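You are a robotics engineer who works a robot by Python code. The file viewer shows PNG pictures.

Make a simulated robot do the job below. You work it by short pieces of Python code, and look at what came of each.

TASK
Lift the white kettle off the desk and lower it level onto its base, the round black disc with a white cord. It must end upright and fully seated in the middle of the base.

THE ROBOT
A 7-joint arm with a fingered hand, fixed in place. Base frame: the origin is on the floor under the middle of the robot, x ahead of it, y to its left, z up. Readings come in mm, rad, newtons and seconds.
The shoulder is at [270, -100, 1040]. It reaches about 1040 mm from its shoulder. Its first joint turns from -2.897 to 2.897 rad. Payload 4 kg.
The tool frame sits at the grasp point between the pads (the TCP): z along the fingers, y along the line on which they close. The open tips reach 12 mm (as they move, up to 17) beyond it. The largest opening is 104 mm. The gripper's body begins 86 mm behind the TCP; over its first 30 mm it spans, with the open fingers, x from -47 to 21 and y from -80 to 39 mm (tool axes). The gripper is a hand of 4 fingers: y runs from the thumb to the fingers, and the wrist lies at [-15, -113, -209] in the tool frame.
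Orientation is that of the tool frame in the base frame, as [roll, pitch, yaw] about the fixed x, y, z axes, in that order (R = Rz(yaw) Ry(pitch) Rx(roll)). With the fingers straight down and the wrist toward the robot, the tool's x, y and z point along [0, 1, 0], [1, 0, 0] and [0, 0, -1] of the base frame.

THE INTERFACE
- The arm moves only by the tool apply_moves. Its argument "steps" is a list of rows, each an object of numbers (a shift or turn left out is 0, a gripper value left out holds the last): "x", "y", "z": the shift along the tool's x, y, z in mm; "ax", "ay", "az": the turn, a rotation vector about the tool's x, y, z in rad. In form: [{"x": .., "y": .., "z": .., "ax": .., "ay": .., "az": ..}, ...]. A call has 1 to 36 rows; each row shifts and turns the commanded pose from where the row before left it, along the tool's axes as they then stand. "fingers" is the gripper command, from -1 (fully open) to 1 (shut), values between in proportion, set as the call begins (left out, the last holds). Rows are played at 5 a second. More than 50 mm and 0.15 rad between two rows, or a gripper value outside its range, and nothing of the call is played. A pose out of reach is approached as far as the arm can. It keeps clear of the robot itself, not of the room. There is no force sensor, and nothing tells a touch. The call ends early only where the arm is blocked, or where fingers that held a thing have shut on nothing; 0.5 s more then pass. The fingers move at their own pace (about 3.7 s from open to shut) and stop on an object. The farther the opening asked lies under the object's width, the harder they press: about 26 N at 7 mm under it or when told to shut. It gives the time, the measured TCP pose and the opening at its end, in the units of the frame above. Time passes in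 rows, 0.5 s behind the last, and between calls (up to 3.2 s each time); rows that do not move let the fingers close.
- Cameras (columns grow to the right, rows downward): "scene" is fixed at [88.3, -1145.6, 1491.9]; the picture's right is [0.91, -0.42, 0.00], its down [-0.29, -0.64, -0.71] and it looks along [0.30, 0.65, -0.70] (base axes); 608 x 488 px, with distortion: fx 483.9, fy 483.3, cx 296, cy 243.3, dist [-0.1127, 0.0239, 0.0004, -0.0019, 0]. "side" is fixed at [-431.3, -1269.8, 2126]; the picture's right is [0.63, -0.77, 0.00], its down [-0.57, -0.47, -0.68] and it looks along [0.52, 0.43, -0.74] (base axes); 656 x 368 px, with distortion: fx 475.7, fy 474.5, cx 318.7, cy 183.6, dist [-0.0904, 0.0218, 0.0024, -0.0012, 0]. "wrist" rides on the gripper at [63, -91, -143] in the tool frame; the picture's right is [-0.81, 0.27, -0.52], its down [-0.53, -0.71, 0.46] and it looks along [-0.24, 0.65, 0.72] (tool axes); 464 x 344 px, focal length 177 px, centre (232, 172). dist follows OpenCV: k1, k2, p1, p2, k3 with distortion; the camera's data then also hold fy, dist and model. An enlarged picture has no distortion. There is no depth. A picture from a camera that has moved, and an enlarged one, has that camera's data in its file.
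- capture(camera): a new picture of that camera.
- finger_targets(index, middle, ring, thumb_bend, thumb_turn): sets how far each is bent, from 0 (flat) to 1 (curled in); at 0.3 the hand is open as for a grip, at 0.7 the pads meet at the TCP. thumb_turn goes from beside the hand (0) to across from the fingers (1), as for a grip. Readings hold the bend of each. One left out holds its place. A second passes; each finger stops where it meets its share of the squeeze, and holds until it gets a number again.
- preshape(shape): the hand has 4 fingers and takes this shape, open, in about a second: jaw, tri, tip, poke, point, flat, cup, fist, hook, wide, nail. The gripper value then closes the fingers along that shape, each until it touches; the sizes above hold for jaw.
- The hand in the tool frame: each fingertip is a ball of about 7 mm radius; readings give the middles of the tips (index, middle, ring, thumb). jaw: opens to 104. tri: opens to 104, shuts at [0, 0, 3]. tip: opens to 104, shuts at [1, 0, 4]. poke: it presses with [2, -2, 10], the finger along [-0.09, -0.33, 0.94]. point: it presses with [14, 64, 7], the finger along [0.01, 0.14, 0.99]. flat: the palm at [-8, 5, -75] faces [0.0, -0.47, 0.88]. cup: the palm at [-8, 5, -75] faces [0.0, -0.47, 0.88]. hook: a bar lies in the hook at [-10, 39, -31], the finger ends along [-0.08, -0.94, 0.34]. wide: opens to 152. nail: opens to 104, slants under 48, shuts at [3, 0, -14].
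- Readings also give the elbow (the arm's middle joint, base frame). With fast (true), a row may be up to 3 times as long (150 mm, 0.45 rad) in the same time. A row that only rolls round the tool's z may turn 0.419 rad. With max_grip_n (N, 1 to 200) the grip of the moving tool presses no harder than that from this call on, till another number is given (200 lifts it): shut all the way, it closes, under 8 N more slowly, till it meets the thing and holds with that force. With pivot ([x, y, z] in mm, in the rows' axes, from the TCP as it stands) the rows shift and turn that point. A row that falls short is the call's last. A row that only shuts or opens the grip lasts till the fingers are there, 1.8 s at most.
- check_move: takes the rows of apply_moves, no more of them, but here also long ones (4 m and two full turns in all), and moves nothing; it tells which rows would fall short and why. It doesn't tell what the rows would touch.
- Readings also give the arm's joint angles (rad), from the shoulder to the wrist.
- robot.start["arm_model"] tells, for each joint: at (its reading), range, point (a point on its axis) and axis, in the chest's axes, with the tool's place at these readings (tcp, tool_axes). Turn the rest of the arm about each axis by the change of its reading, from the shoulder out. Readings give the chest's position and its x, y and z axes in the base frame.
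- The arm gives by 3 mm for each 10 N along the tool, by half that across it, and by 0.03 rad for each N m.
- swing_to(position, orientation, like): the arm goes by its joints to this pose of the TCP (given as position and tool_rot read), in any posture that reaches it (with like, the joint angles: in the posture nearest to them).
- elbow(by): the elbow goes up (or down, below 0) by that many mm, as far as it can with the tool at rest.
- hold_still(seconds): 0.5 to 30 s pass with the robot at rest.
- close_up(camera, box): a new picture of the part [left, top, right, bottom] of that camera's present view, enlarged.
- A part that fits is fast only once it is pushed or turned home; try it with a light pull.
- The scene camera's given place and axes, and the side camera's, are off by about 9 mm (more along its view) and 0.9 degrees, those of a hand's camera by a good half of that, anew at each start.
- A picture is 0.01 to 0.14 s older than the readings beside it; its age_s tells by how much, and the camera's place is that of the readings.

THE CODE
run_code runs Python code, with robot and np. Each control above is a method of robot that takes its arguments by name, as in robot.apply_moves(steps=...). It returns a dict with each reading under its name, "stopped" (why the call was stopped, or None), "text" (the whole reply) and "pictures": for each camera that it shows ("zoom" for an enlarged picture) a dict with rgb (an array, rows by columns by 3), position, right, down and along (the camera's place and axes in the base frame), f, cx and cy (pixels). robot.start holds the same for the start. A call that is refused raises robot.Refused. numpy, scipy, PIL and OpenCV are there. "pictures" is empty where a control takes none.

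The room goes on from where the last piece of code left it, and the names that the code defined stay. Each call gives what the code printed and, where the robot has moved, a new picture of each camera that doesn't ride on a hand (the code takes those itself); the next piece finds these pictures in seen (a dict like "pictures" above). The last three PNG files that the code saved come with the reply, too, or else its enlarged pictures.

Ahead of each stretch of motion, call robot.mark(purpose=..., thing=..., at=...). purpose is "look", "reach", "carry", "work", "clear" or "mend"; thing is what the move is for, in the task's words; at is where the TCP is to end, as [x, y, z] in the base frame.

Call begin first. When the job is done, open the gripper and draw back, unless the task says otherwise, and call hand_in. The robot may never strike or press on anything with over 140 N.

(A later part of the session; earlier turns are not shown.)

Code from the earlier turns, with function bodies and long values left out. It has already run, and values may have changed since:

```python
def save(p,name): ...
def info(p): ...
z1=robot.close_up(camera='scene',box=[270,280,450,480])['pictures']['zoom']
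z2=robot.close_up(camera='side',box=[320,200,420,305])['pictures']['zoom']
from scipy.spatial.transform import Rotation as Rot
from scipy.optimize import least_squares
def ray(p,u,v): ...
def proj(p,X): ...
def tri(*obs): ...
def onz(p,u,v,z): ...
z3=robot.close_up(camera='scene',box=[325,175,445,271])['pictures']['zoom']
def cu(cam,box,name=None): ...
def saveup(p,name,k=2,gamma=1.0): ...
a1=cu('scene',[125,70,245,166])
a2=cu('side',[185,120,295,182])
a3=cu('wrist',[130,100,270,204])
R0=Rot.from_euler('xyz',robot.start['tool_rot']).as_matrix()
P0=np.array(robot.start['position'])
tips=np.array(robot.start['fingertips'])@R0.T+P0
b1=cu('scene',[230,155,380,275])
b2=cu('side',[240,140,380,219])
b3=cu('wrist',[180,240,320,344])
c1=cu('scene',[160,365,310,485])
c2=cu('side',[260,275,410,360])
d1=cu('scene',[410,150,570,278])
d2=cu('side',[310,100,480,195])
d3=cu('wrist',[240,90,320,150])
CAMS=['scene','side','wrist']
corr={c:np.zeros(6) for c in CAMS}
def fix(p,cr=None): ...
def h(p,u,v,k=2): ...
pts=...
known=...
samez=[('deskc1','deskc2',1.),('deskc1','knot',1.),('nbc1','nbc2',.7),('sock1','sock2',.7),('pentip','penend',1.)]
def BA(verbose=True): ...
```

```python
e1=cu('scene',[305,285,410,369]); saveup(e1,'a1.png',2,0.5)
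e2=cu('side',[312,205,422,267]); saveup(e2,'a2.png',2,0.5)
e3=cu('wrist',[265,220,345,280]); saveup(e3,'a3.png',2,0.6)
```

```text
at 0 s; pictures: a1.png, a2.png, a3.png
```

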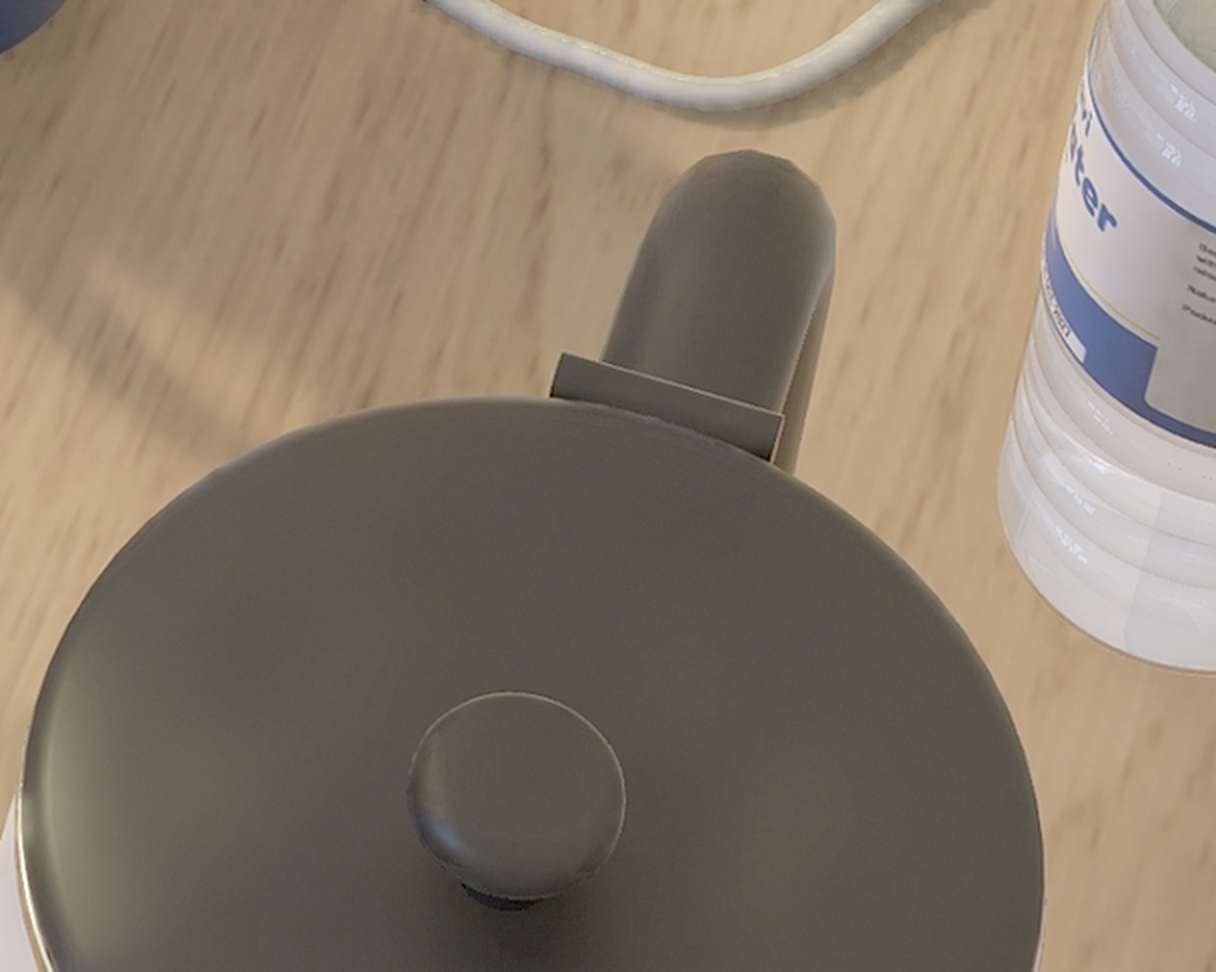

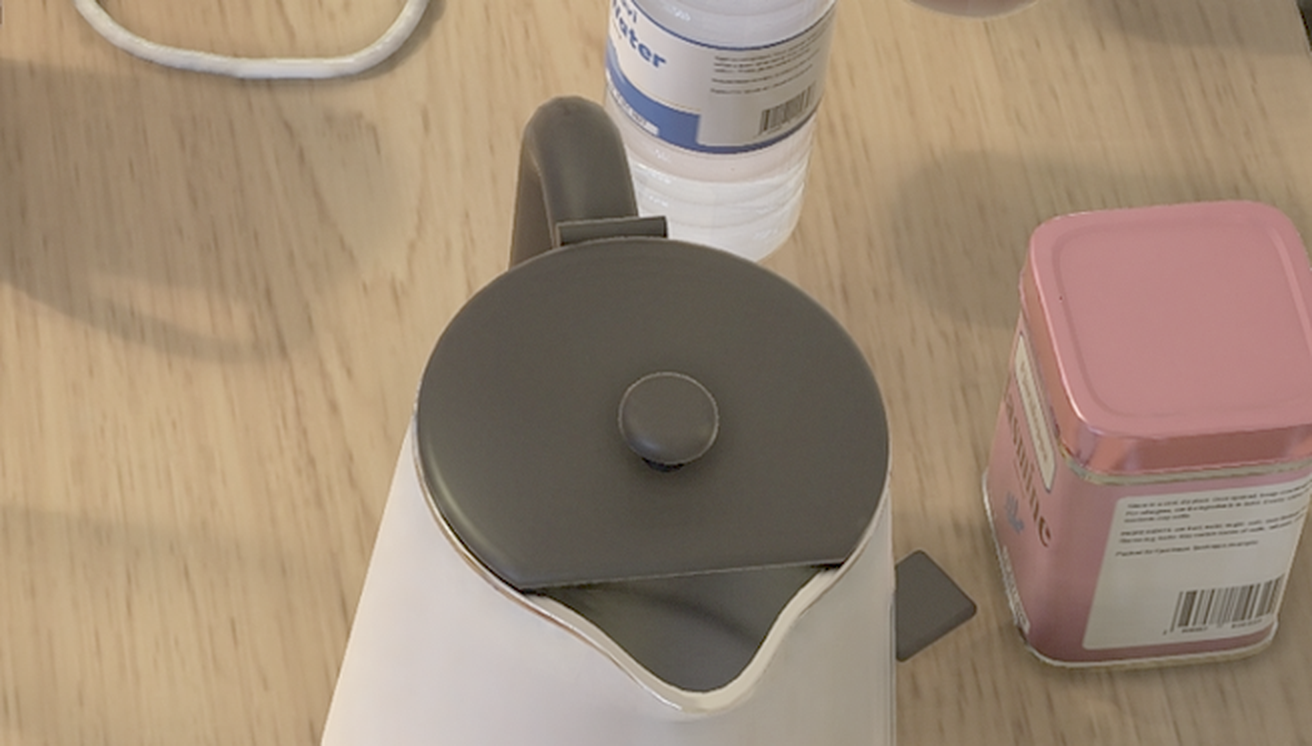

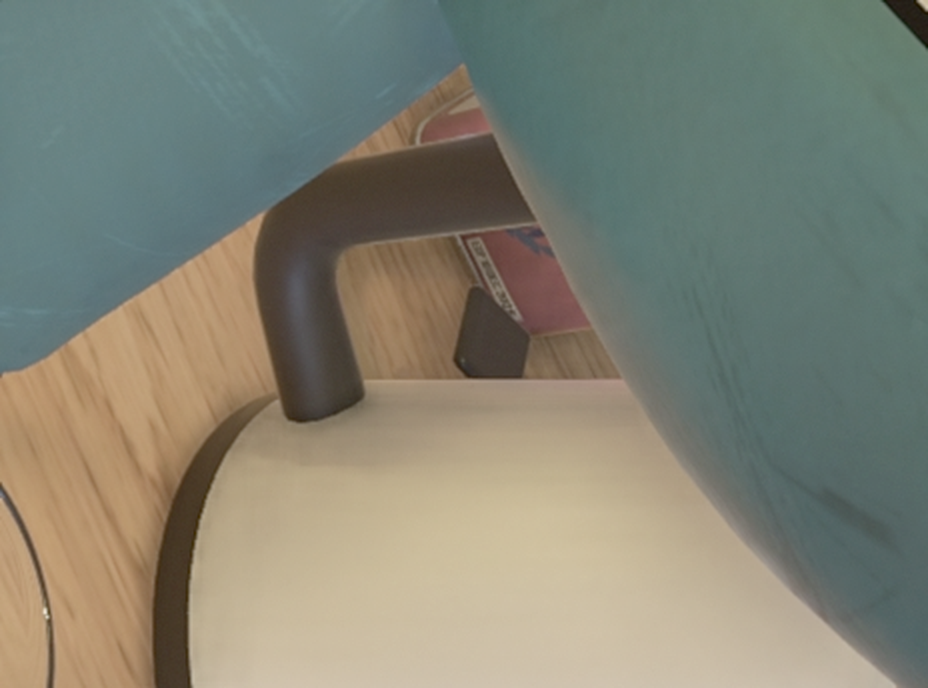

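```python
def T(*obs): return tri(*[(fix(p),u,v) for p,u,v in obs])
def fitcirc(obs,x0,fixz=None):
    rays=[]
    for p,k,L in obs:
        for u,v in L:
            _,uu,vv=h(p,u,v,k); rays.append(ray(fix(p),uu,vv))
    def res(x):
        z=x[2] if fixz is None else fixz
        return [np.linalg.norm((o+d*(z-o[2])/d[2])[:2]-x[:2])-x[3] for o,d in rays]
    s=least_squares(res,x0); return s.x.round(1),np.abs(s.fun).max().round(1)
hl=T(h(e1,562,353),h(e2,556,222)); hr=T(h(e1,783,414),h(e2,665,216)); print('hinge',hl,hr)
print('knob',T(h(e1,517,795),h(e2,668,418)))
print('spout',T((z1,240,308),h(e2,697,714)))
print('lever',T((z1,439,311),h(e2,976,606),h(e3,529,336)),T((z1,427,277),h(e2,919,549),h(e3,476,287)))
print('bottom',fitcirc([(z1,1,[(160,401),(200,437),(262,454),(320,440)]),(c2,2,[(720,102),(800,168),(900,191),(1000,168)]),(b3,2,[(649,240),(662,152),(670,350),(720,432)])],[290,-870,760,80]))
print('lid',fitcirc([(e1,2,[(22,780),(100,580),(250,452),(450,396),(850,510),(980,660),(1044,880)]),(e2,2,[(418,400),(460,303),(540,254),(760,262),(850,340),(889,440)])],[290,-870,960,60]))
print('base rim',fitcirc([(z3,1,[(92,190),(120,133),(180,97),(260,85),(350,99),(430,143),(484,225),(460,291),(400,328),(310,341),(200,321),(120,258)]),(b2,2,[(617,215),(660,132),(740,88),(830,76),(930,96),(1010,150),(1044,230),(1010,310),(930,364),(830,380),(720,356),(645,296)]),(a3,2,[(590,179),(680,208),(750,277),(509,270),(540,355),(620,423)])],[600,-470,780,90]))
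print('mug',fitcirc([(b1,2,[(360,745),(420,658),(525,629),(640,665),(691,745),(640,830),(530,860),(410,825)]),(b2,2,[(463,565),(500,503),(575,484),(650,510),(676,565),(640,625),(565,643),(490,618)])],[380,-530,850,40]))
print('glass',fitcirc([(z2,1,[(26,135),(40,109),(70,98),(100,108),(113,132),(98,159),(68,168),(40,159)]),(b3,2,[(411,230),(440,325),(510,365),(570,325),(591,240),(570,165)])],[250,-640,850,40]))
print('tin',T((z1,510,175),(z2,433,85)))
```

```text
hinge (array([ 334. , -805.4,  959.6]), [0.3, 0.3]) (array([ 353.2, -825.9,  960.7]), [0.3, 0.3])
knob (array([ 289.7, -869.8,  979.8]), [0.0, 0.0])
spout (array([ 249.4, -911.6,  936.3]), [0.6, 0.6])
lever (array([ 416. , -905.9,  783.5]), [0.7, 0.7, 0.1]) (array([ 422.1, -882.4,  783.4]), [0.8, 0.2, 0.8])
bottom (array([ 298.5, -862.3,  762.2,   77.9]), np.float64(0.7))
lid (array([ 299.2, -860.3,  958.1,   58.7]), np.float64(0.7))
base rim (array([ 618.5, -466.5,  779. ,   89.6]), np.float64(1.9))
mug (array([ 360.8, -545.8,  853.2,   39.3]), np.float64(1.0))
glass (array([ 232.1, -640.7,  850.8,   39.5]), np.float64(0.9))
tin (array([ 466.9, -881.2,  883.5]), [1.1, 1.1])
at 0 s; pictures: none, as the robot has not moved
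```

```python
KC=np.array([299,-861.,759.]); ha=np.radians(45.3); hd=np.array([np.cos(ha),np.sin(ha),0]); hn=np.array([-hd[1],hd[0],0])
def onplane(p,u,v,off=0):
    o,d=ray(fix(p),u,v); t=((KC+hn*off-o)@hn)/(d@hn); X=o+t*d; return np.array([(X-KC)@hd,X[2]]).round(1)
for uv in [(322,408),(308,330),(297,260),(325,212),(400,195),(500,179),(255,265),(337,262),(360,157),(490,134),(400,239),(530,222),(283,410),(363,395)]:
    print(uv,onplane(*h(e3,*uv)))
print('top',T(h(e1,745,150),h(e2,570,96)))
print('elbow ctr',T(h(e1,742,240),h(e2,570,143)))
X=T(h(e1,742,240),h(e2,570,143))[0]; print((X-KC)@hd,(X-KC)@hn)
for p in (e1,e2,e3):
    q=fix(p); print((X-q['position'])@q['along']/q['f']/2,'mm/px')
for n,xy in dict(bottle=(502.6,-750.8),tea=(635,-758.8),mug=(360.8,-545.8),glass=(232,-640.7),base=(618.5,-466.5),tin=(467,-881),lever=(416,-906),shoulder=(270,-100),sock=(848,-664)).items():
    d=np.r_[xy,0]-KC; print(n,round(d@hd),round(d@hn))
```

```text
(322, 408) [ 74.4 795.1]
(308, 330) [ 95.1 802.7]
(297, 260) [113.6 810.1]
(325, 212) [124.1 826.7]
(400, 195) [123.9 852.5]
(500, 179) [122.2 883.5]
(255, 265) [114.6 795. ]
(337, 262) [110.9 822.9]
(360, 157) [135.6 846.1]
(490, 134) [133.2 887. ]
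(400, 239) [113.2 846.1]
(530, 222) [110.7 885.7]
(283, 410) [ 75.4 781.3]
(363, 395) [ 76.2 810.8]
top (array([ 377.6, -779.2,  948.3]), [0.4, 0.4])
elbow ctr (array([ 379. , -779.9,  928.5]), [0.3, 0.3])
113.91741355594002 0.1813524880924803
0.1337444420560431 mm/px
0.2665750069701552 mm/px
0.23771372517494496 mm/px
bottle 222 -67
tea 309 -167
mug 268 178
glass 109 203
base 505 50
tin 104 -133
lever 50 -115
shoulder 521 556
sock 526 -252
at 0 s; pictures: none, as the robot has not moved
```

```python
def totool(X,R=R0,P=P0): return ((np.array(X)-P)@R).round(1)
def ontoolx(p,u,v,x,R=R0,P=P0):
    o,d=ray(fix(p),u,v); o=(o-P)@R; d=d@R; return (o+d*(x-o[0])/d[0]).round(1)
for n,obs in dict(rPIP=[h(a1,950,448),h(a2,864,350)],rDIP=[h(a1,998,580),h(a2,886,409)],tIP=[h(a1,295,626),h(a2,492,593)],tMCP=[h(a1,298,405),h(a2,471,465)],iDIP=[h(a1,895,510),h(a2,768,374)],screw=[h(a1,530,53),h(a2,643,234)],bolt=[h(a1,178,44),h(a2,530,326)],seamend=[h(a1,765,250),h(a2,781,293)],seamstart=[h(a1,168,82),h(a2,524,349)],seam2=[h(a1,125,122),h(a2,500,379)]).items():
    X,e=T(*obs); print(n,totool(X),e)
for n,(u,v,x) in dict(rMCP=(757,255,-36),rPIP=(950,448,-36),rDIP=(998,580,-36),iPIP=(825,392,-2),iDIP=(895,510,-2),palm1=(680,320,-33),palm2=(560,287,-33),palm3=(420,245,-33),palm4=(290,255,-33),palm5=(150,222,-33),tbase=(325,250,0)).items():
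    print(n,ontoolx(*h(a1,u,v),x))
print('iPIP',ontoolx(*h(a3,788,360),14),'iDIP',ontoolx(*h(a3,725,408),13))
f1=cu('scene',[30,0,250,176]); saveup(f1,'a1.png',2,0.7)
f2=cu('side',[80,0,400,180]); saveup(f2,'a2.png',2,0.7)
```

```text
rPIP [-36.1  55.3 -42.5] [0.0, 0.0]
rDIP [-34.7  61.3 -16. ] [0.1, 0.1]
tIP [ -6.8 -50.4 -18.7] [0.1, 0.1]
tMCP [  3.7 -41.3 -51. ] [0.6, 0.6]
iDIP [  1.6  54.2 -11.7] [0.0, 0.0]
screw [ -24.6    0.6 -114.5] [0.2, 0.2]
bolt [ -44.3  -51.8 -133.9] [0.0, 0.0]
seamend [-38.9  28.7 -83.6] [0.3, 0.3]
seamstart [ -44.   -54.4 -128.6] [0.2, 0.2]
seam2 [ -42.3  -61.4 -123. ] [0.2, 0.2]
rMCP [-36.   28.2 -81.8]
rPIP [-36.   55.3 -42.5]
rDIP [-36.   60.9 -16.7]
iPIP [ -2.   43.9 -38.1]
iDIP [ -2.   53.3 -13.8]
palm1 [-33.   15.3 -72.1]
palm2 [-33.   -2.4 -81.3]
palm3 [-33.  -22.2 -92.2]
palm4 [-33.  -41.5 -94.5]
palm5 [ -33.   -60.3 -103.5]
tbase [  0.  -32.1 -78.2]
iPIP [ 14.   49.5 -31. ] iDIP [13.  55.2 -9.3]
at 0 s; pictures: a1.png, a2.png
```

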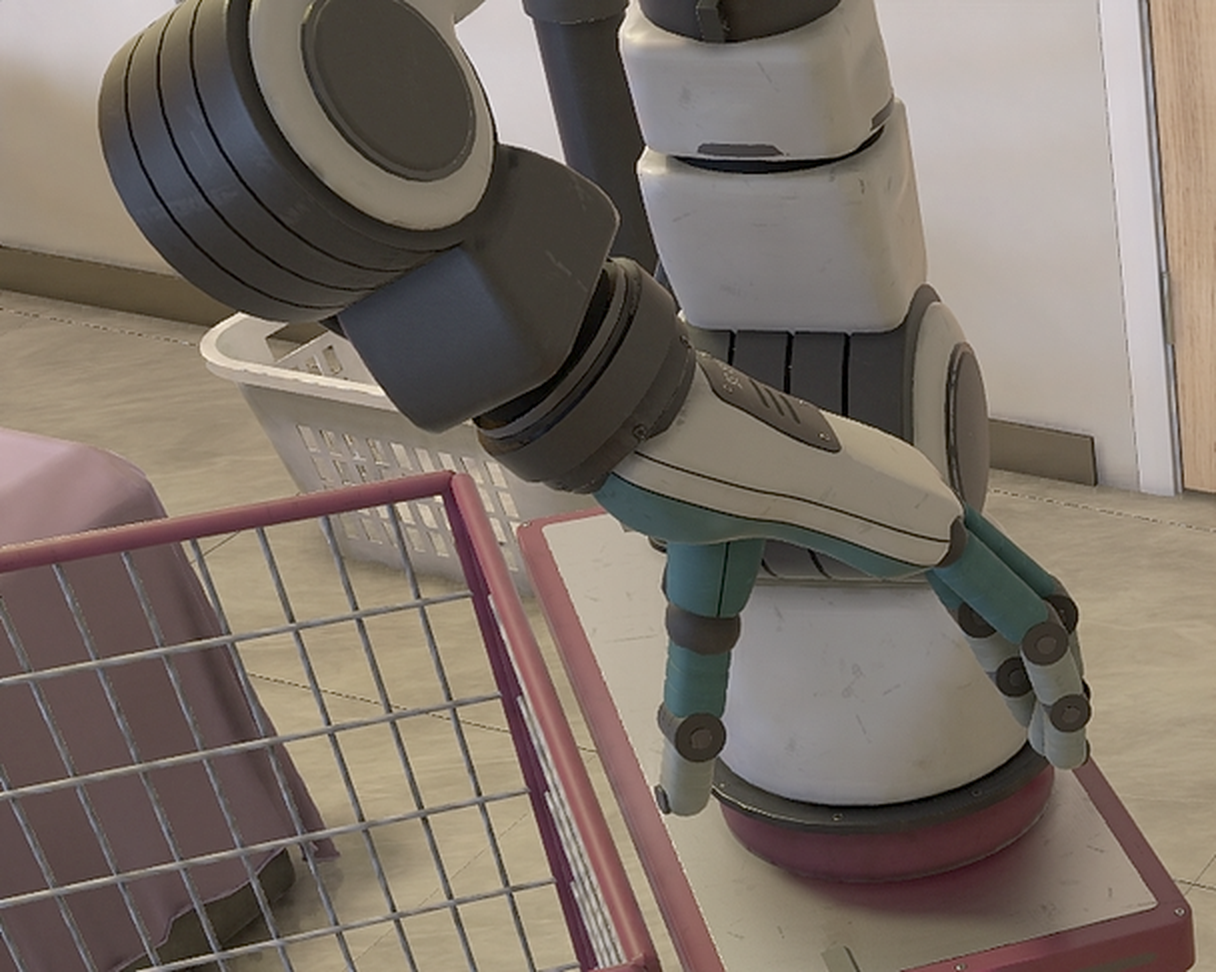

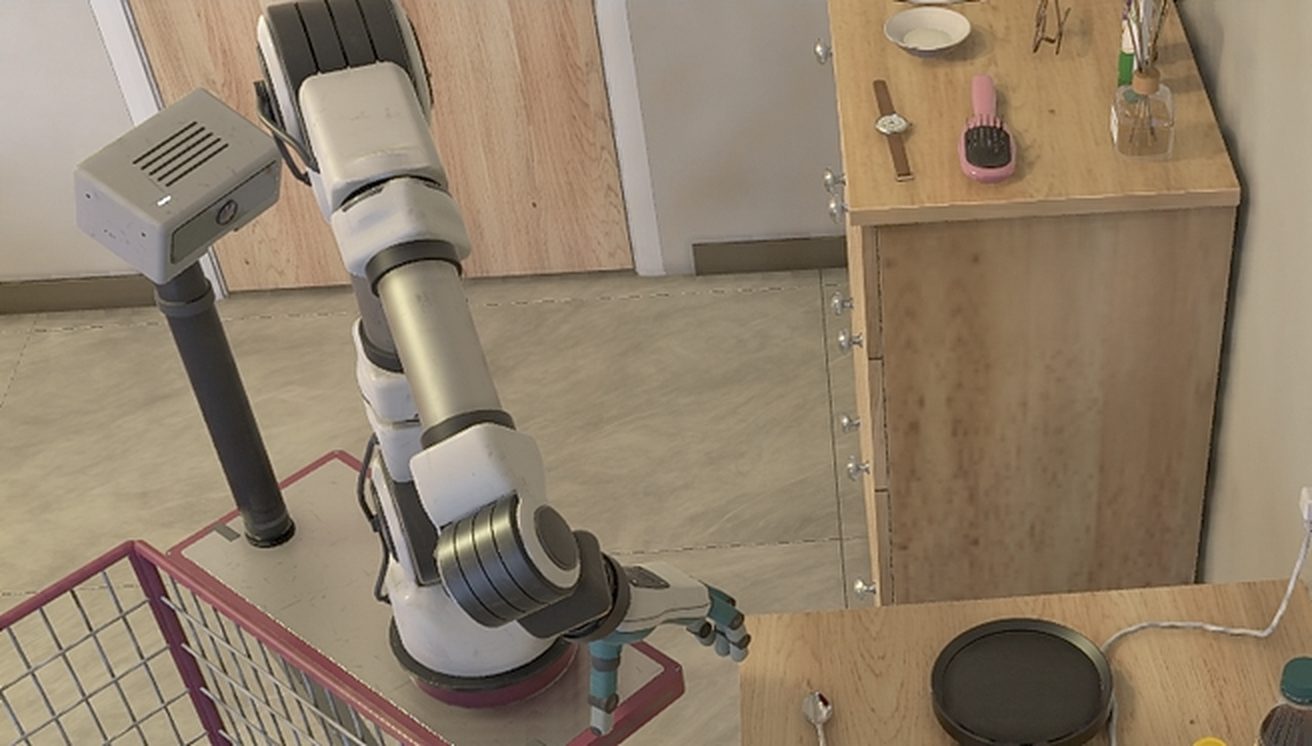

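```python
AM=robot.start['arm_model']; CP=np.array(robot.start['chest position']); CA=np.array(robot.start['chest axes']).T
q_at=np.array(AM['at']); QR=np.array(AM['range'])
def FK(q):
    R=np.eye(3); t=np.zeros(3); P=[]; AX=[]
    for i in range(7):
        p=np.array(AM['point'][i]); a=np.array(AM['axis'][i]); a/=np.linalg.norm(a)
        P.append(CA@(R@p+t)+CP); AX.append(CA@R@a)
        Ri=Rot.from_rotvec(a*(q[i]-q_at[i])).as_matrix()
        t=R@(p-Ri@p)+t; R=R@Ri
    return CA@(R@np.array(AM['tcp'])+t)+CP, CA@R@np.array(AM['tool_axes']).T, np.array(P), np.array(AX)
print(FK(q_at)[:3])
def IK(P,R,q0,w=0.5):
    def res(q):
        p,r,_,_=FK(q); return np.r_[(p-P),Rot.from_matrix(r@R.T).as_rotvec()*300,(q-q0)*w]
    s=least_squares(res,np.clip(q0,QR[:,0]+1e-3,QR[:,1]-1e-3),bounds=(QR[:,0],QR[:,1])); return s.x,np.linalg.norm(s.fun[:6])
UP=np.array([0,0,1.])
def Rgrip(thk):
    a=ha+np.pi-np.radians(thk); y=np.array([np.cos(a),np.sin(a),0]); return np.stack([UP,y,np.cross(UP,y)],1)
BAR=KC+hd*122
def Pgrip(R,by,bz,z=903):
    P=BAR-R@np.array([0,by,bz]); P[2]=z; return P
OBS=dict(bottle=(502.6,-750.8,33,972),mug=(360.8,-545.8,40,853),glass=(232,-640.7,40,851))
for thk in (25,30,35,40):
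    R=Rgrip(thk)
    for b in [(0,-63),(25,-45),(5,-15)]:
        P=Pgrip(R,*b); out=[]
        for n,(pt,r) in dict(thumbbase=([5,-40,-90],16),flange=([-15,-60,-138],38),box=([-15,-85,-172],52),wrist=([-15,-113,-209],65),cam=([63,-91,-143],20)).items():
            X=P+R@np.array(pt); out.append((n,[round(np.hypot(X[0]-o[0],X[1]-o[1])-o[2]-r) for o in OBS.values()]))
        print(thk,b,out)
R=Rgrip(30);P=Pgrip(R,0,-63)
for q0 in ([1.3,.6,0,2,0,-1,0],[1.3,.6,0,2,2.6,1,-1.5],[1.3,.6,0,2,-2.6,1,1.5],q_at):
    q,e=IK(P,R,np.array(q0,float)); print(q.round(2),round(e,2),FK(q)[2][[3,5]].round())
print(Rot.from_matrix(R0.T@R).as_rotvec())
```

```text
(array([ 205.34862, -429.16188, 1082.87339]), array([[-1.98000000e-06,  1.00000143e+00,  2.00000000e-04],
       [ 1.00000252e+00, -1.82000000e-06, -4.00000000e-04],
       [-4.00000000e-04,  2.00000000e-04, -1.00000395e+00]]), array([[ 270.64281,  -99.19994,  896.16292],
       [ 270.60121,  -99.20154, 1040.16342],
       [ 269.14113, -102.17962, 1167.36126],
       [ 247.1664 , -144.6936 , 1463.02685],
       [ 190.63142, -253.64908, 1431.1364 ],
       [  91.87863, -444.05462, 1292.07802],
       [ 134.01725, -444.0765 , 1236.23146]]))
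25 (0, -63) [('thumbbase', [42, 140, 148]), ('flange', [40, 70, 110]), ('box', [47, 25, 103]), ('wrist', [67, -10, 107]), ('cam', [50, 87, 152])]
25 (25, -45) [('thumbbase', [34, 122, 154]), ('flange', [46, 55, 123]), ('box', [61, 17, 121]), ('wrist', [86, -5, 130]), ('cam', [64, 78, 168])]
25 (5, -15) [('thumbbase', [70, 92, 120]), ('flange', [81, 22, 93]), ('box', [93, -18, 96]), ('wrist', [115, -37, 111]), ('cam', [96, 42, 139])]
30 (0, -63) [('thumbbase', [38, 144, 152]), ('flange', [32, 75, 118]), ('box', [37, 35, 114]), ('wrist', [57, 6, 121]), ('cam', [40, 96, 162])]
30 (25, -45) [('thumbbase', [28, 128, 160]), ('flange', [36, 64, 133]), ('box', [51, 32, 134]), ('wrist', [75, 14, 145]), ('cam', [53, 91, 179])]
30 (5, -15) [('thumbbase', [63, 96, 127]), ('flange', [71, 29, 105]), ('box', [83, -4, 111]), ('wrist', [104, -18, 126]), ('cam', [85, 55, 152])]
35 (0, -63) [('thumbbase', [35, 147, 156]), ('flange', [24, 82, 126]), ('box', [28, 46, 125]), ('wrist', [46, 22, 135]), ('cam', [30, 106, 171])]
35 (25, -45) [('thumbbase', [21, 134, 167]), ('flange', [26, 74, 143]), ('box', [40, 46, 147]), ('wrist', [65, 32, 160]), ('cam', [43, 104, 190])]
35 (5, -15) [('thumbbase', [56, 101, 135]), ('flange', [62, 38, 117]), ('box', [73, 10, 124]), ('wrist', [94, 2, 142]), ('cam', [75, 68, 165])]
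40 (0, -63) [('thumbbase', [32, 151, 160]), ('flange', [15, 89, 134]), ('box', [17, 57, 136]), ('wrist', [36, 38, 148]), ('cam', [20, 117, 180])]
40 (25, -45) [('thumbbase', [14, 141, 173]), ('flange', [17, 84, 153]), ('box', [30, 61, 159]), ('wrist', [55, 50, 173]), ('cam', [33, 117, 200])]
40 (5, -15) [('thumbbase', [48, 106, 142]), ('flange', [52, 48, 128]), ('box', [62, 26, 138]), ('wrist', [84, 21, 157]), ('cam', [65, 82, 177])]
[ 1.56  1.08  0.45  1.81  0.56 -1.54  1.08] 0.0 [[ 291. -490. 1209.]
 [ 456. -603.  888.]]
[ 2.08  1.8   1.38  1.8   2.86  1.71 -3.  ] 9.81 [[ 103. -477.  936.]
 [ 454. -603.  878.]]
[ 2.1   1.61  1.54  1.84 -2.86  1.65  3.  ] 121.04 [[  90. -484. 1022.]
 [ 442. -622. 1013.]]
[ 2.08  1.8   1.38  1.8   2.86  1.71 -3.  ] 9.81 [[ 103. -477.  936.]
 [ 454. -603.  878.]]
[-2.08061572  0.28034911  2.07629286]
at 0 s; pictures: none, as the robot has not moved
```

```python
Rg=Rgrip(35); Pg=Pgrip(Rg,0,-63)
robot.mark(purpose='reach',thing='white kettle',at=[float(v) for v in Pg.round()])
r=robot.preshape(shape='hook'); print(r['text'])
g1=cu('scene',[125,60,245,156]); saveup(g1,'a1.png',2,0.7)
g2=cu('side',[185,115,295,177]); saveup(g2,'a2.png',2,0.7)
g3=robot.capture(camera='wrist')['pictures']['wrist']; g3['cam']='wrist'; saveup(g3,'a3.png',2,0.7)
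```

```text
t: 1.6
position: [205.9, -430.9, 1080.7]
tool_rot: [-3.141, -0.002, 1.57]
opening: 39.9
shape: hook
bend: [0.58, 0.51, 0.54, 0.76, 0.14]
fingertips: [[8.2, 33.5, -15.8], [-9.6, 37.4, -10.0], [-27.8, 33.8, -13.2], [47.8, 49.3, -41.5]]
joint angles: [2.037, 0.026, -0.012, 2.119, 0.576, 1.368, -2.276]
elbow: [248.5, -144.4, 1463.7]
chest position: [271.8, -0.7, 1039.2]
chest axes: [[1.0, 0.0, -0.0011], [0.0, 1.0, 0.0014], [0.0011, -0.0014, 1.0]]
at 2 s; pictures: scene, side, a1.png, a2.png, a3.png
```

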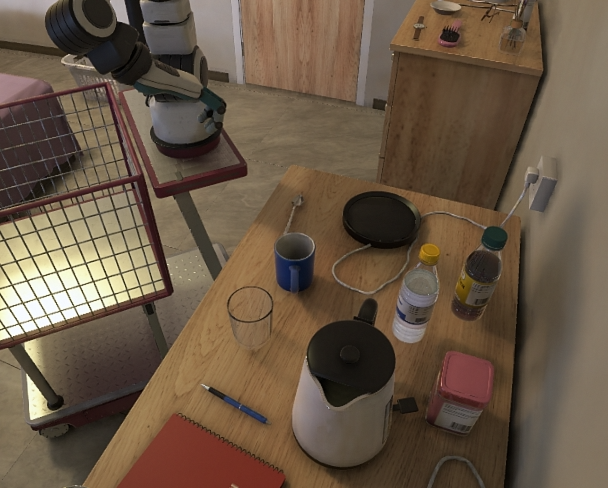

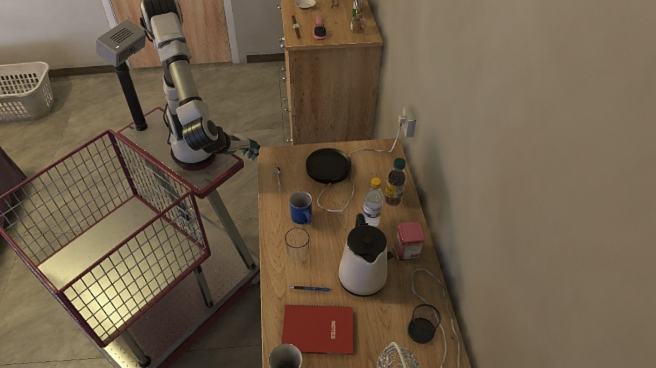

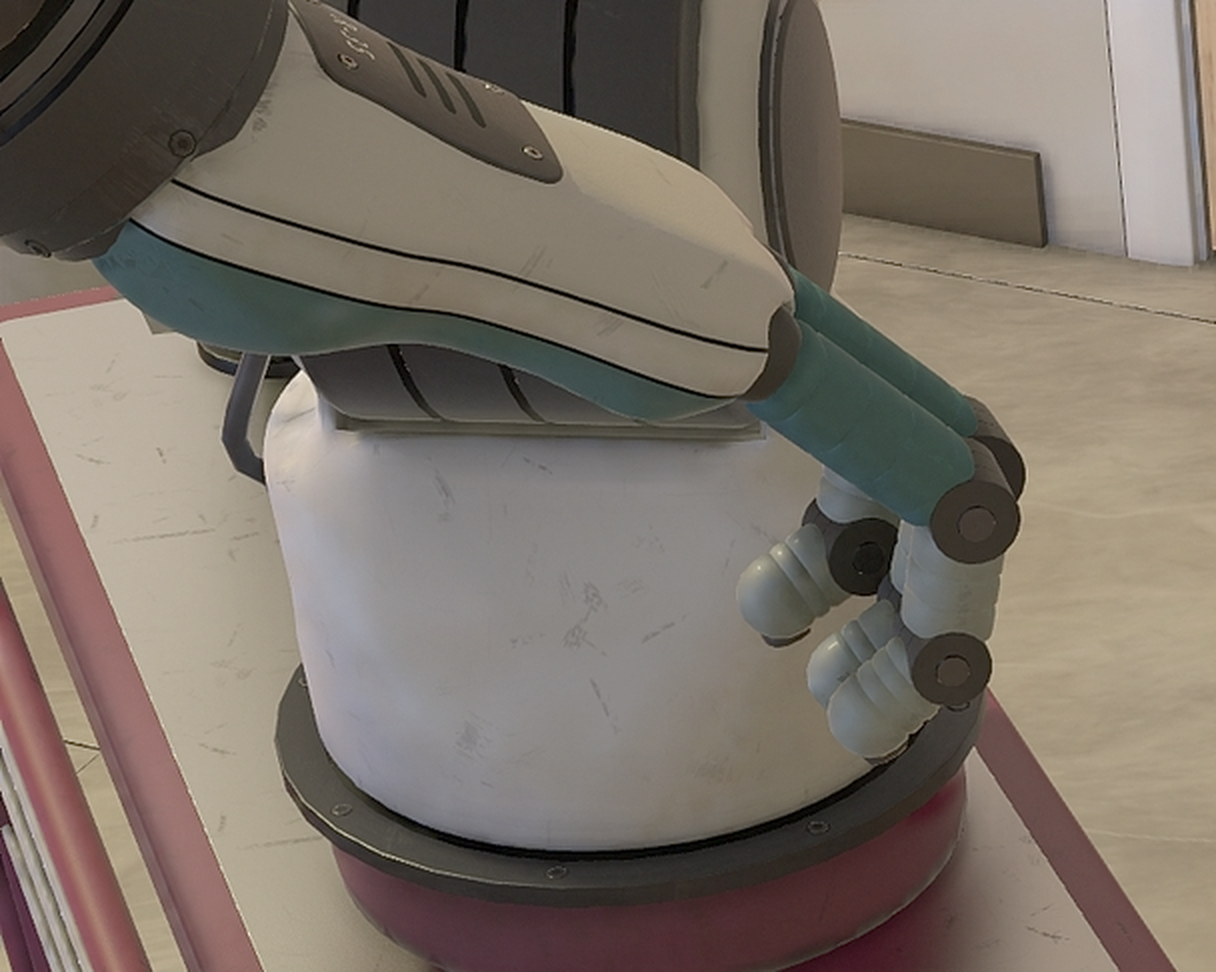

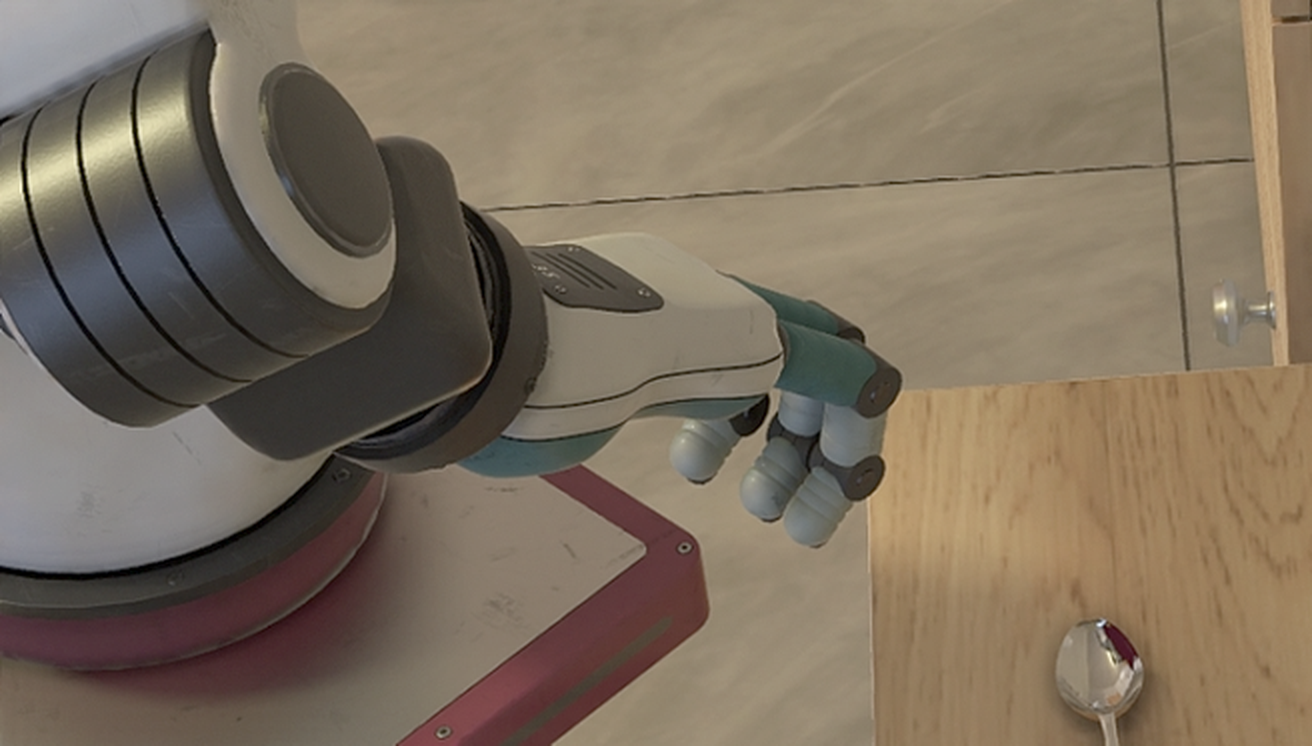

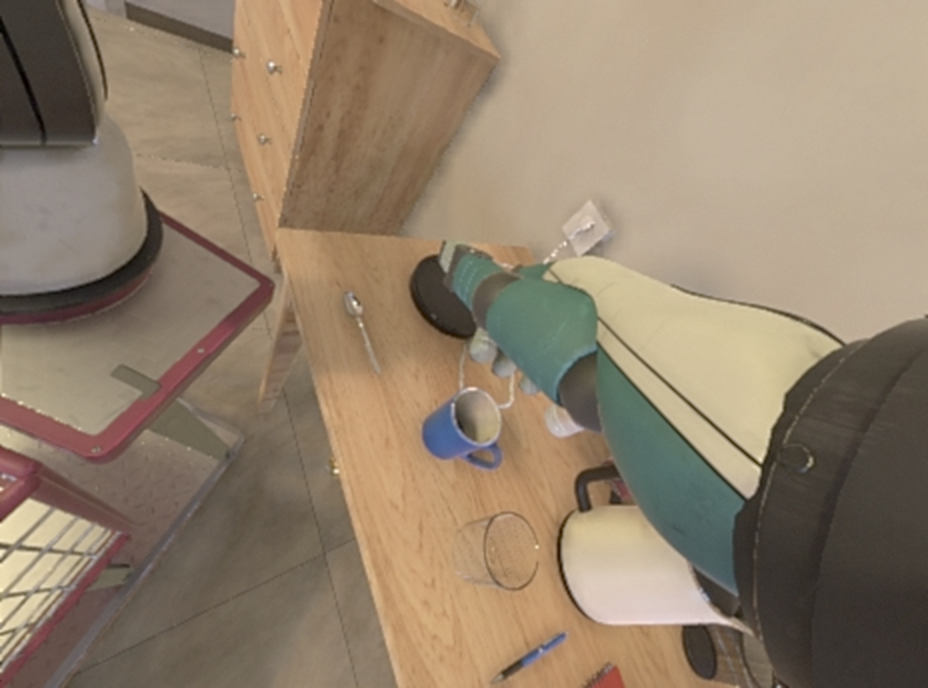

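```python
for n,obs in dict(rPIP=[h(g1,979,523),h(g2,877,391)],rDIP=[h(g1,952,669),h(g2,866,478)],rtip=[h(g1,868,718),h(g2,810,519)],mtip=[h(g1,846,673),h(g2,766,492)],itip=[h(g1,776,597),h(g2,695,455)],iDIP=[h(g1,868,557),h(g2,752,413)]).items():
    X,e=T(*obs); print(n,totool(X),e)
print('mPIP',ontoolx(*h(g1,985,472),-18))
g4=cu('wrist',[200,100,360,220]); saveup(g4,'a1.png',2,0.7)
g5=cu('wrist',[260,190,380,280]); saveup(g5,'a2.png',2,0.7)
sc=dict(seen['scene'],cam='scene'); sd=dict(seen['side'],cam='side')
print('dresser',T((sc,390,44),h(f2,848,210)),T((sc,543,68),h(f2,1238,188),h(g3,498,55)))
```

```text
rPIP [-36.2  60.4 -45.6] [0.3, 0.3]
rDIP [-36.4  53.  -20.4] [0.3, 0.3]
rtip [-27.5  39.9  -9.6] [0.1, 0.1]
mtip [-10.7  40.9  -8.4] [0.5, 0.5]
itip [  8.4  34.9 -14.5] [0.4, 0.4]
iDIP [  2.   50.4 -22. ] [0.4, 0.4]
mPIP [-18.   67.5 -44.5]
dresser (array([951.7,  54.3, 942.4]), [0.0, 0.0]) (array([1274.5, -259.1,  945.6]), [3.0, 4.1, 2.0])
at 2 s; pictures: a1.png, a2.png
```

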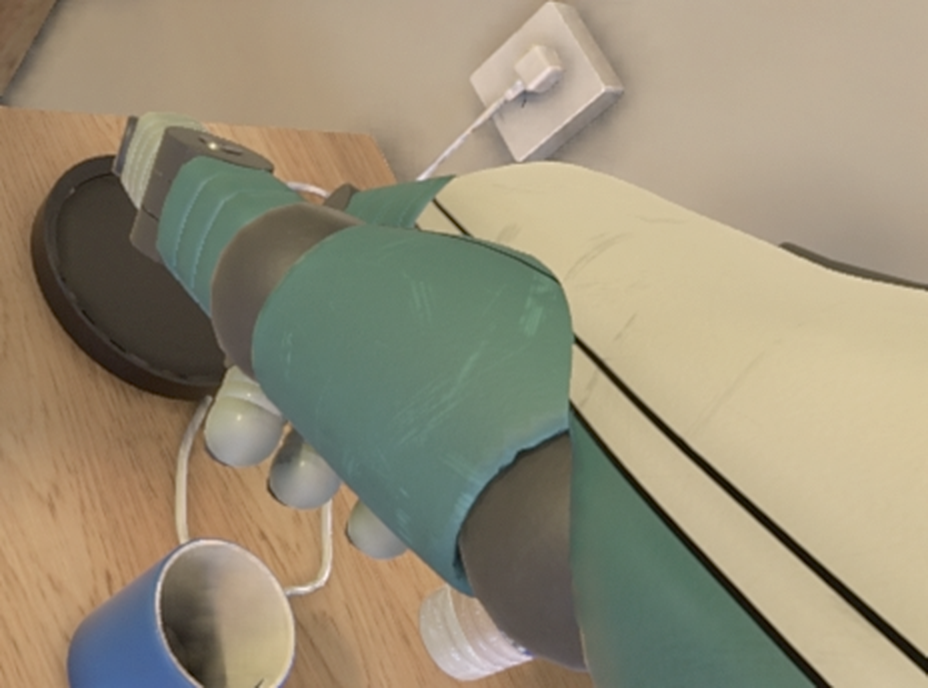

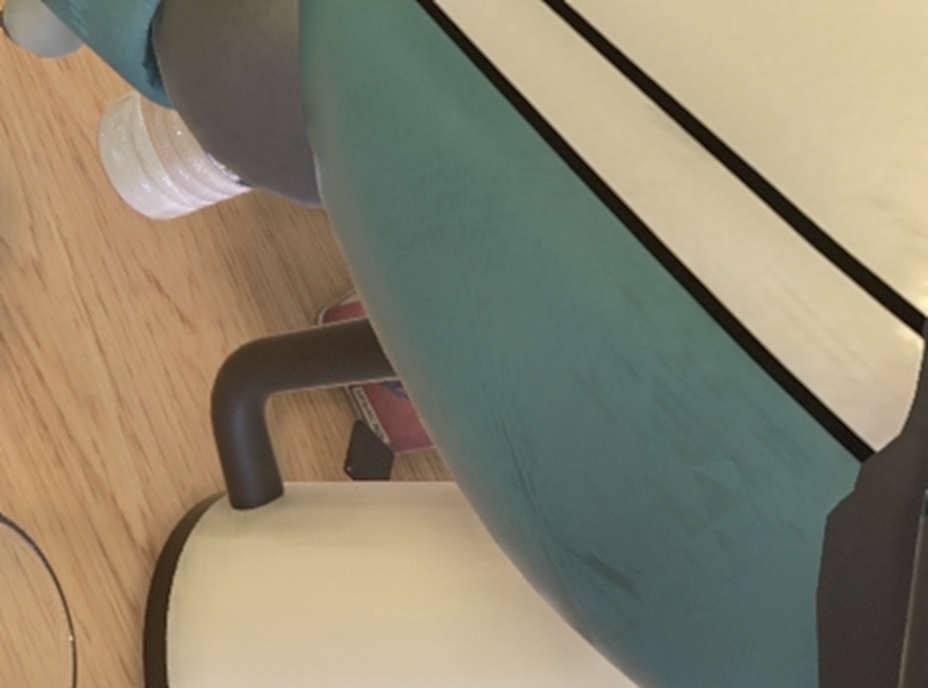

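```python
def planeof(p,A,B):
    q=fix(p); o,d1=ray(q,*h(p,*A)[1:]); _,d2=ray(q,*h(p,*B)[1:]); n=np.cross(d1,d2); n/=np.linalg.norm(n); return o,n*np.sign(n@hn)
pl=[(planeof(e1,(603,360),(645,235)),1),(planeof(e1,(785,410),(828,280)),-1),(planeof(e2,(552,225),(537,160)),1),(planeof(e2,(637,214),(622,148)),-1)]
for a in (70,85,100,110):
    s=least_squares(lambda x:[((KC*[1,1,0]+hd*a+hn*x[0]+UP*x[1])-o)@n+sg*x[2] for (o,n),sg in pl],[0,930,12]); print(a,s.x.round(1),s.fun.round(2))
qn=np.array(r['joint angles'])
def kf(X): d=np.array(X)-KC; return np.array([d@hd,d@hn,X[2]]).round(1)
for thk,by,bz,z in [(52,-22,8,1040),(52,-22,8,1000)]:
    Rh=Rgrip(thk); Ph=Pgrip(Rh,by,bz,z)
    for q0 in ([1.5,.8,.3,1.9,.5,-1.5,1.0],[1.5,.8,.3,1.9,-2.6,1.5,-2.1]):
        qh,e=IK(Ph,Rh,np.array(q0)); print(Ph.round(),qh.round(2),round(e,2),'wrist',kf(FK(qh)[2][5]))
        for s in np.linspace(0,1,11):
            p,Rr,J,_=FK(qn+(qh-qn)*s); L=(Ph-P0)/np.linalg.norm(Ph-P0)
            print('  ',round(s,1),p.round(),J[5].round(),round(np.linalg.norm(np.cross(p-P0,L))))
```

```text
70 [-4.000e-01  9.374e+02  1.140e+01] [-0.36  0.38  0.36 -0.38]
85 [-4.000e-01  9.363e+02  1.160e+01] [-0.39  0.41  0.39 -0.41]
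100 [-4.000e-01  9.353e+02  1.170e+01] [-0.42  0.44  0.42 -0.44]
110 [-4.000e-01  9.347e+02  1.180e+01] [-0.43  0.46  0.43 -0.46]
[ 364. -764. 1040.] [ 1.48  0.77  0.47  1.93  1.1  -1.66  0.99] 0.0 wrist [ 349.5   61.7 1025. ]
   0.0 [ 205. -429. 1083.] [  92. -444. 1292.] 2
   0.1 [ 212. -495. 1050.] [ 120. -480. 1269.] 33
   0.2 [ 226. -560. 1022.] [ 153. -512. 1244.] 57
   0.3 [ 246. -622. 1001.] [ 190. -540. 1218.] 74
   0.4 [ 267. -679.  987.] [ 230. -561. 1191.] 83
   0.5 [ 289. -730.  980.] [ 273. -578. 1163.] 85
   0.6 [ 307. -769.  981.] [ 317. -588. 1135.] 81
   0.7 [ 323. -795.  988.] [ 363. -592. 1107.] 71
   0.8 [ 336. -803. 1002.] [ 410. -590. 1079.] 55
   0.9 [ 348. -793. 1019.] [ 456. -583. 1052.] 32
   1.0 [ 364. -764. 1040.] [ 501. -569. 1025.] 0
[ 364. -764. 1040.] [ 1.47  0.77  0.46  1.93 -2.04  1.65 -2.15] 0.0 wrist [ 349.5   61.7 1025. ]
   0.0 [ 205. -429. 1083.] [  92. -444. 1292.] 2
   0.1 [ 189. -407. 1053.] [ 120. -480. 1269.] 31
   0.2 [ 162. -398. 1035.] [ 153. -512. 1244.] 56
   0.3 [ 133. -408. 1028.] [ 189. -539. 1218.] 81
   0.4 [ 108. -438. 1027.] [ 230. -561. 1191.] 107
   0.5 [  96. -486. 1031.] [ 272. -577. 1164.] 132
   0.6 [ 104. -547. 1036.] [ 317. -588. 1136.] 147
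   0.7 [ 135. -614. 1040.] [ 363. -592. 1108.] 145
   0.8 [ 191. -678. 1042.] [ 409. -590. 1080.] 120
   0.9 [ 269. -730. 1042.] [ 456. -583. 1052.] 72
   1.0 [ 364. -764. 1040.] [ 501. -569. 1025.] 0
[ 364. -764. 1000.] [ 1.47  0.85  0.46  1.92  1.07 -1.7   1.05] 0.0 wrist [349.5  61.7 985. ]
   0.0 [ 205. -429. 1083.] [  92. -444. 1292.] 2
   0.1 [ 211. -496. 1046.] [ 119. -482. 1266.] 31
   0.2 [ 225. -561. 1015.] [ 151. -516. 1238.] 54
   0.3 [ 243. -623.  990.] [ 188. -544. 1208.] 69
   0.4 [ 265. -681.  970.] [ 228. -567. 1177.] 76
   0.5 [ 286. -732.  958.] [ 271. -583. 1145.] 78
   0.6 [ 304. -771.  954.] [ 316. -593. 1112.] 75
   0.7 [ 320. -797.  957.] [ 363. -597. 1080.] 67
   0.8 [ 333. -805.  967.] [ 409. -594. 1048.] 53
   0.9 [ 347. -794.  982.] [ 456. -585. 1016.] 32
   1.0 [ 364. -764. 1000.] [ 501. -569.  985.] 0
[ 364. -764. 1000.] [ 1.46  0.85  0.45  1.92 -2.06  1.69 -2.09] 0.0 wrist [349.5  61.7 985. ]
   0.0 [ 205. -429. 1083.] [  92. -444. 1292.] 2
   0.1 [ 188. -406. 1051.] [ 119. -482. 1266.] 36
   0.2 [ 161. -397. 1032.] [ 151. -516. 1238.] 64
   0.3 [ 131. -406. 1022.] [ 188. -544. 1208.] 89
   0.4 [ 105. -436. 1020.] [ 228. -567. 1177.] 115
   0.5 [  93. -485. 1021.] [ 271. -583. 1145.] 138
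   0.6 [ 101. -547. 1022.] [ 316. -593. 1113.] 152
   0.7 [ 133. -615. 1020.] [ 363. -597. 1081.] 148
   0.8 [ 189. -680. 1016.] [ 409. -594. 1048.] 123
   0.9 [ 268. -732. 1009.] [ 456. -585. 1016.] 73
   1.0 [ 364. -764. 1000.] [ 501. -569.  985.] 0
at 2 s; pictures: none, as the robot has not moved
```

```python
HANDPTS=[([8,33,-16],8),([-10,37,-10],8),([-28,34,-13],8),([48,49,-41],8),([-10,66,-45],9),([-28,60,-46],9),([-28,50,-21],9),([-10,56,-18],9),([-30,25,-85],14),([-15,-20,-108],33),([-15,-60,-138],38),([-15,-85,-172],52),([-15,-113,-209],65),([63,-91,-143],20)]
OB2=dict(OBS,kettle=(299,-861,65,985),handle=(375,-785,30,950),tea=(635,-759,35,966))
def clear(p,R):
    best=(1e9,None)
    for pt,rad in HANDPTS:
        X=p+R@np.array(pt)
        for n,o in OB2.items():
            d=np.hypot(max(0,np.hypot(X[0]-o[0],X[1]-o[1])-o[2]),max(0,X[2]-o[3]))-rad
            if d<best[0]: best=(round(d),n,pt)
    return best
for thk,by,bz,z in [(52,-22,8,1040),(52,-22,8,1080),(52,0,45,1040),(52,0,45,1060),(50,10,60,1040)]:
    Rh=Rgrip(thk); Ph=Pgrip(Rh,by,bz,z)
    for q0 in ([1.5,.8,.3,1.9,.5,-1.5,1.0],[1.1,.8,0,1.9,1,-1.5,.5],[1.7,.9,.7,1.9,1,-1.5,1.2]):
        qh,e=IK(Ph,Rh,np.array(q0))
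        print(Ph.round(),qh.round(2),min([clear(*FK(qn+(qh-qn)*s)[:2])+(round(s,2),) for s in np.linspace(0,1,31)]))
```

```text
[ 364. -764. 1040.] [ 1.48  0.77  0.47  1.93  1.1  -1.66  0.99] (2, 'kettle', [-28, 34, -13], np.float64(0.7))
[ 364. -764. 1040.] [ 1.21  0.71  0.12  1.93  1.22 -1.47  1.07] (5, 'kettle', [-10, 37, -10], np.float64(0.67))
[ 364. -764. 1040.] [ 1.57  0.81  0.61  1.93  1.04 -1.74  0.95] (-2, 'kettle', [-28, 34, -13], np.float64(0.7))
[ 364. -764. 1080.] [ 1.48  0.69  0.48  1.93  1.13 -1.62  0.93] (31, 'kettle', [-28, 34, -13], np.float64(0.63))
[ 364. -764. 1080.] [ 1.2   0.64  0.11  1.93  1.24 -1.44  1.  ] (32, 'kettle', [-28, 34, -13], np.float64(0.7))
[ 364. -764. 1080.] [ 1.6   0.74  0.64  1.93  1.06 -1.71  0.88] (26, 'kettle', [-28, 34, -13], np.float64(0.63))
[ 390. -730. 1040.] [ 1.43  0.75  0.5   1.99  1.16 -1.73  1.02] (6, 'kettle', [-10, 37, -10], np.float64(0.67))
[ 390. -730. 1040.] [ 1.15  0.69  0.14  1.99  1.28 -1.52  1.1 ] (13, 'kettle', [-10, 37, -10], np.float64(0.67))
[ 390. -730. 1040.] [ 1.53  0.8   0.64  1.99  1.1  -1.81  0.98] (2, 'kettle', [-10, 37, -10], np.float64(0.67))
[ 390. -730. 1060.] [ 1.43  0.71  0.5   1.99  1.17 -1.71  0.99] (19, 'kettle', [-10, 37, -10], np.float64(0.63))
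[ 390. -730. 1060.] [ 1.15  0.65  0.14  1.99  1.29 -1.51  1.06] (22, 'kettle', [-10, 37, -10], np.float64(0.67))
[ 390. -730. 1060.] [ 1.54  0.76  0.65  1.99  1.11 -1.8   0.95] (13, 'kettle', [-10, 37, -10], np.float64(0.63))
[ 400. -715. 1040.] [ 1.41  0.74  0.51  2.03  1.16 -1.73  1.05] (11, 'kettle', [-10, 56, -18], np.float64(0.63))
[ 400. -715. 1040.] [ 1.13  0.67  0.15  2.03  1.27 -1.53  1.12] (18, 'kettle', [-10, 56, -18], np.float64(0.67))
[ 400. -715. 1040.] [ 1.52  0.78  0.65  2.03  1.1  -1.82  1.01] (6, 'kettle', [-10, 56, -18], np.float64(0.63))
at 2 s; pictures: none, as the robot has not moved
```

```python
Rh=Rgrip(58); Ph=Pgrip(Rh,-48,5,1115)
qh,e=IK(Ph,Rh,np.array([1.15,.6,0,1.9,1.2,-1.4,.9]))
cl=min([clear(*FK(qn+(qh-qn)*s)[:2])+(round(s,2),) for s in np.linspace(0,1,31)]); print(Ph,qh,cl,min(FK(qn+(qh-qn)*s)[0][2] for s in np.linspace(0,1,31)))
assert cl[0]>45
r=robot.swing_to(position=[float(v) for v in Ph],orientation=[float(v) for v in Rot.from_matrix(Rh).as_euler('xyz')],like=[float(v) for v in qh]); print(r['text'])
def pose(r): return np.array(r['position'],float),Rot.from_euler('xyz',r['tool_rot']).as_matrix()
def cap(cam):
    p=robot.capture(camera=cam)['pictures'][cam]; p['cam']=cam; return p
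w2=cap('wrist'); saveup(w2,'a3.png',2,0.7)
def around(cam,X,half):
    p=fix(dict(robot.start['pictures'][cam],cam=cam)) if cam!='wrist' else fix(cap('wrist'))
    u,v=proj(p,X)[0]; H,W=p['rgb'].shape[:2]; hv=half*H/W
    u=np.clip(u,half,W-half); v=np.clip(v,hv,H-hv)
    return cu(cam,[int(u-half),int(v-hv),int(u+half),int(v+hv)])
P1,R1=pose(r); r1=r
i1=around('scene',P1+R1@[10,10,-60],70); saveup(i1,'a1.png',2,0.7)
i2=around('side',P1+R1@[10,10,-60],55); saveup(i2,'a2.png',2,0.7)
```

```text
[ 339.08772666 -758.85217366 1115.        ] [ 1.15552197  0.58492187  0.02962501  1.89356131  1.3516532  -1.42241015
  0.92174805] (61, 'kettle', [-10, 37, -10], np.float64(0.57)) 1028.2717098958242
t: 6.3
position: [338.5, -759.5, 1114.3]
tool_rot: [0.804, -1.568, 0.548]
opening: 39.9
shape: hook
bend: [0.59, 0.52, 0.58, 0.76, 0.14]
fingertips: [[8.0, 32.6, -17.3], [-11.2, 37.3, -11.4], [-26.6, 30.6, -14.2], [49.7, 47.8, -41.1]]
joint angles: [1.141, 0.576, 0.01, 1.906, 1.353, -1.415, 0.927]
elbow: [378.8, -339.7, 1374.3]
chest position: [271.7, -2.1, 1039.7]
chest axes: [[1.0, 0.0, -0.0014], [0.0, 1.0, 0.002], [0.0014, -0.002, 1.0]]
at 6 s; pictures: scene, side, a3.png, a1.png, a2.png
```

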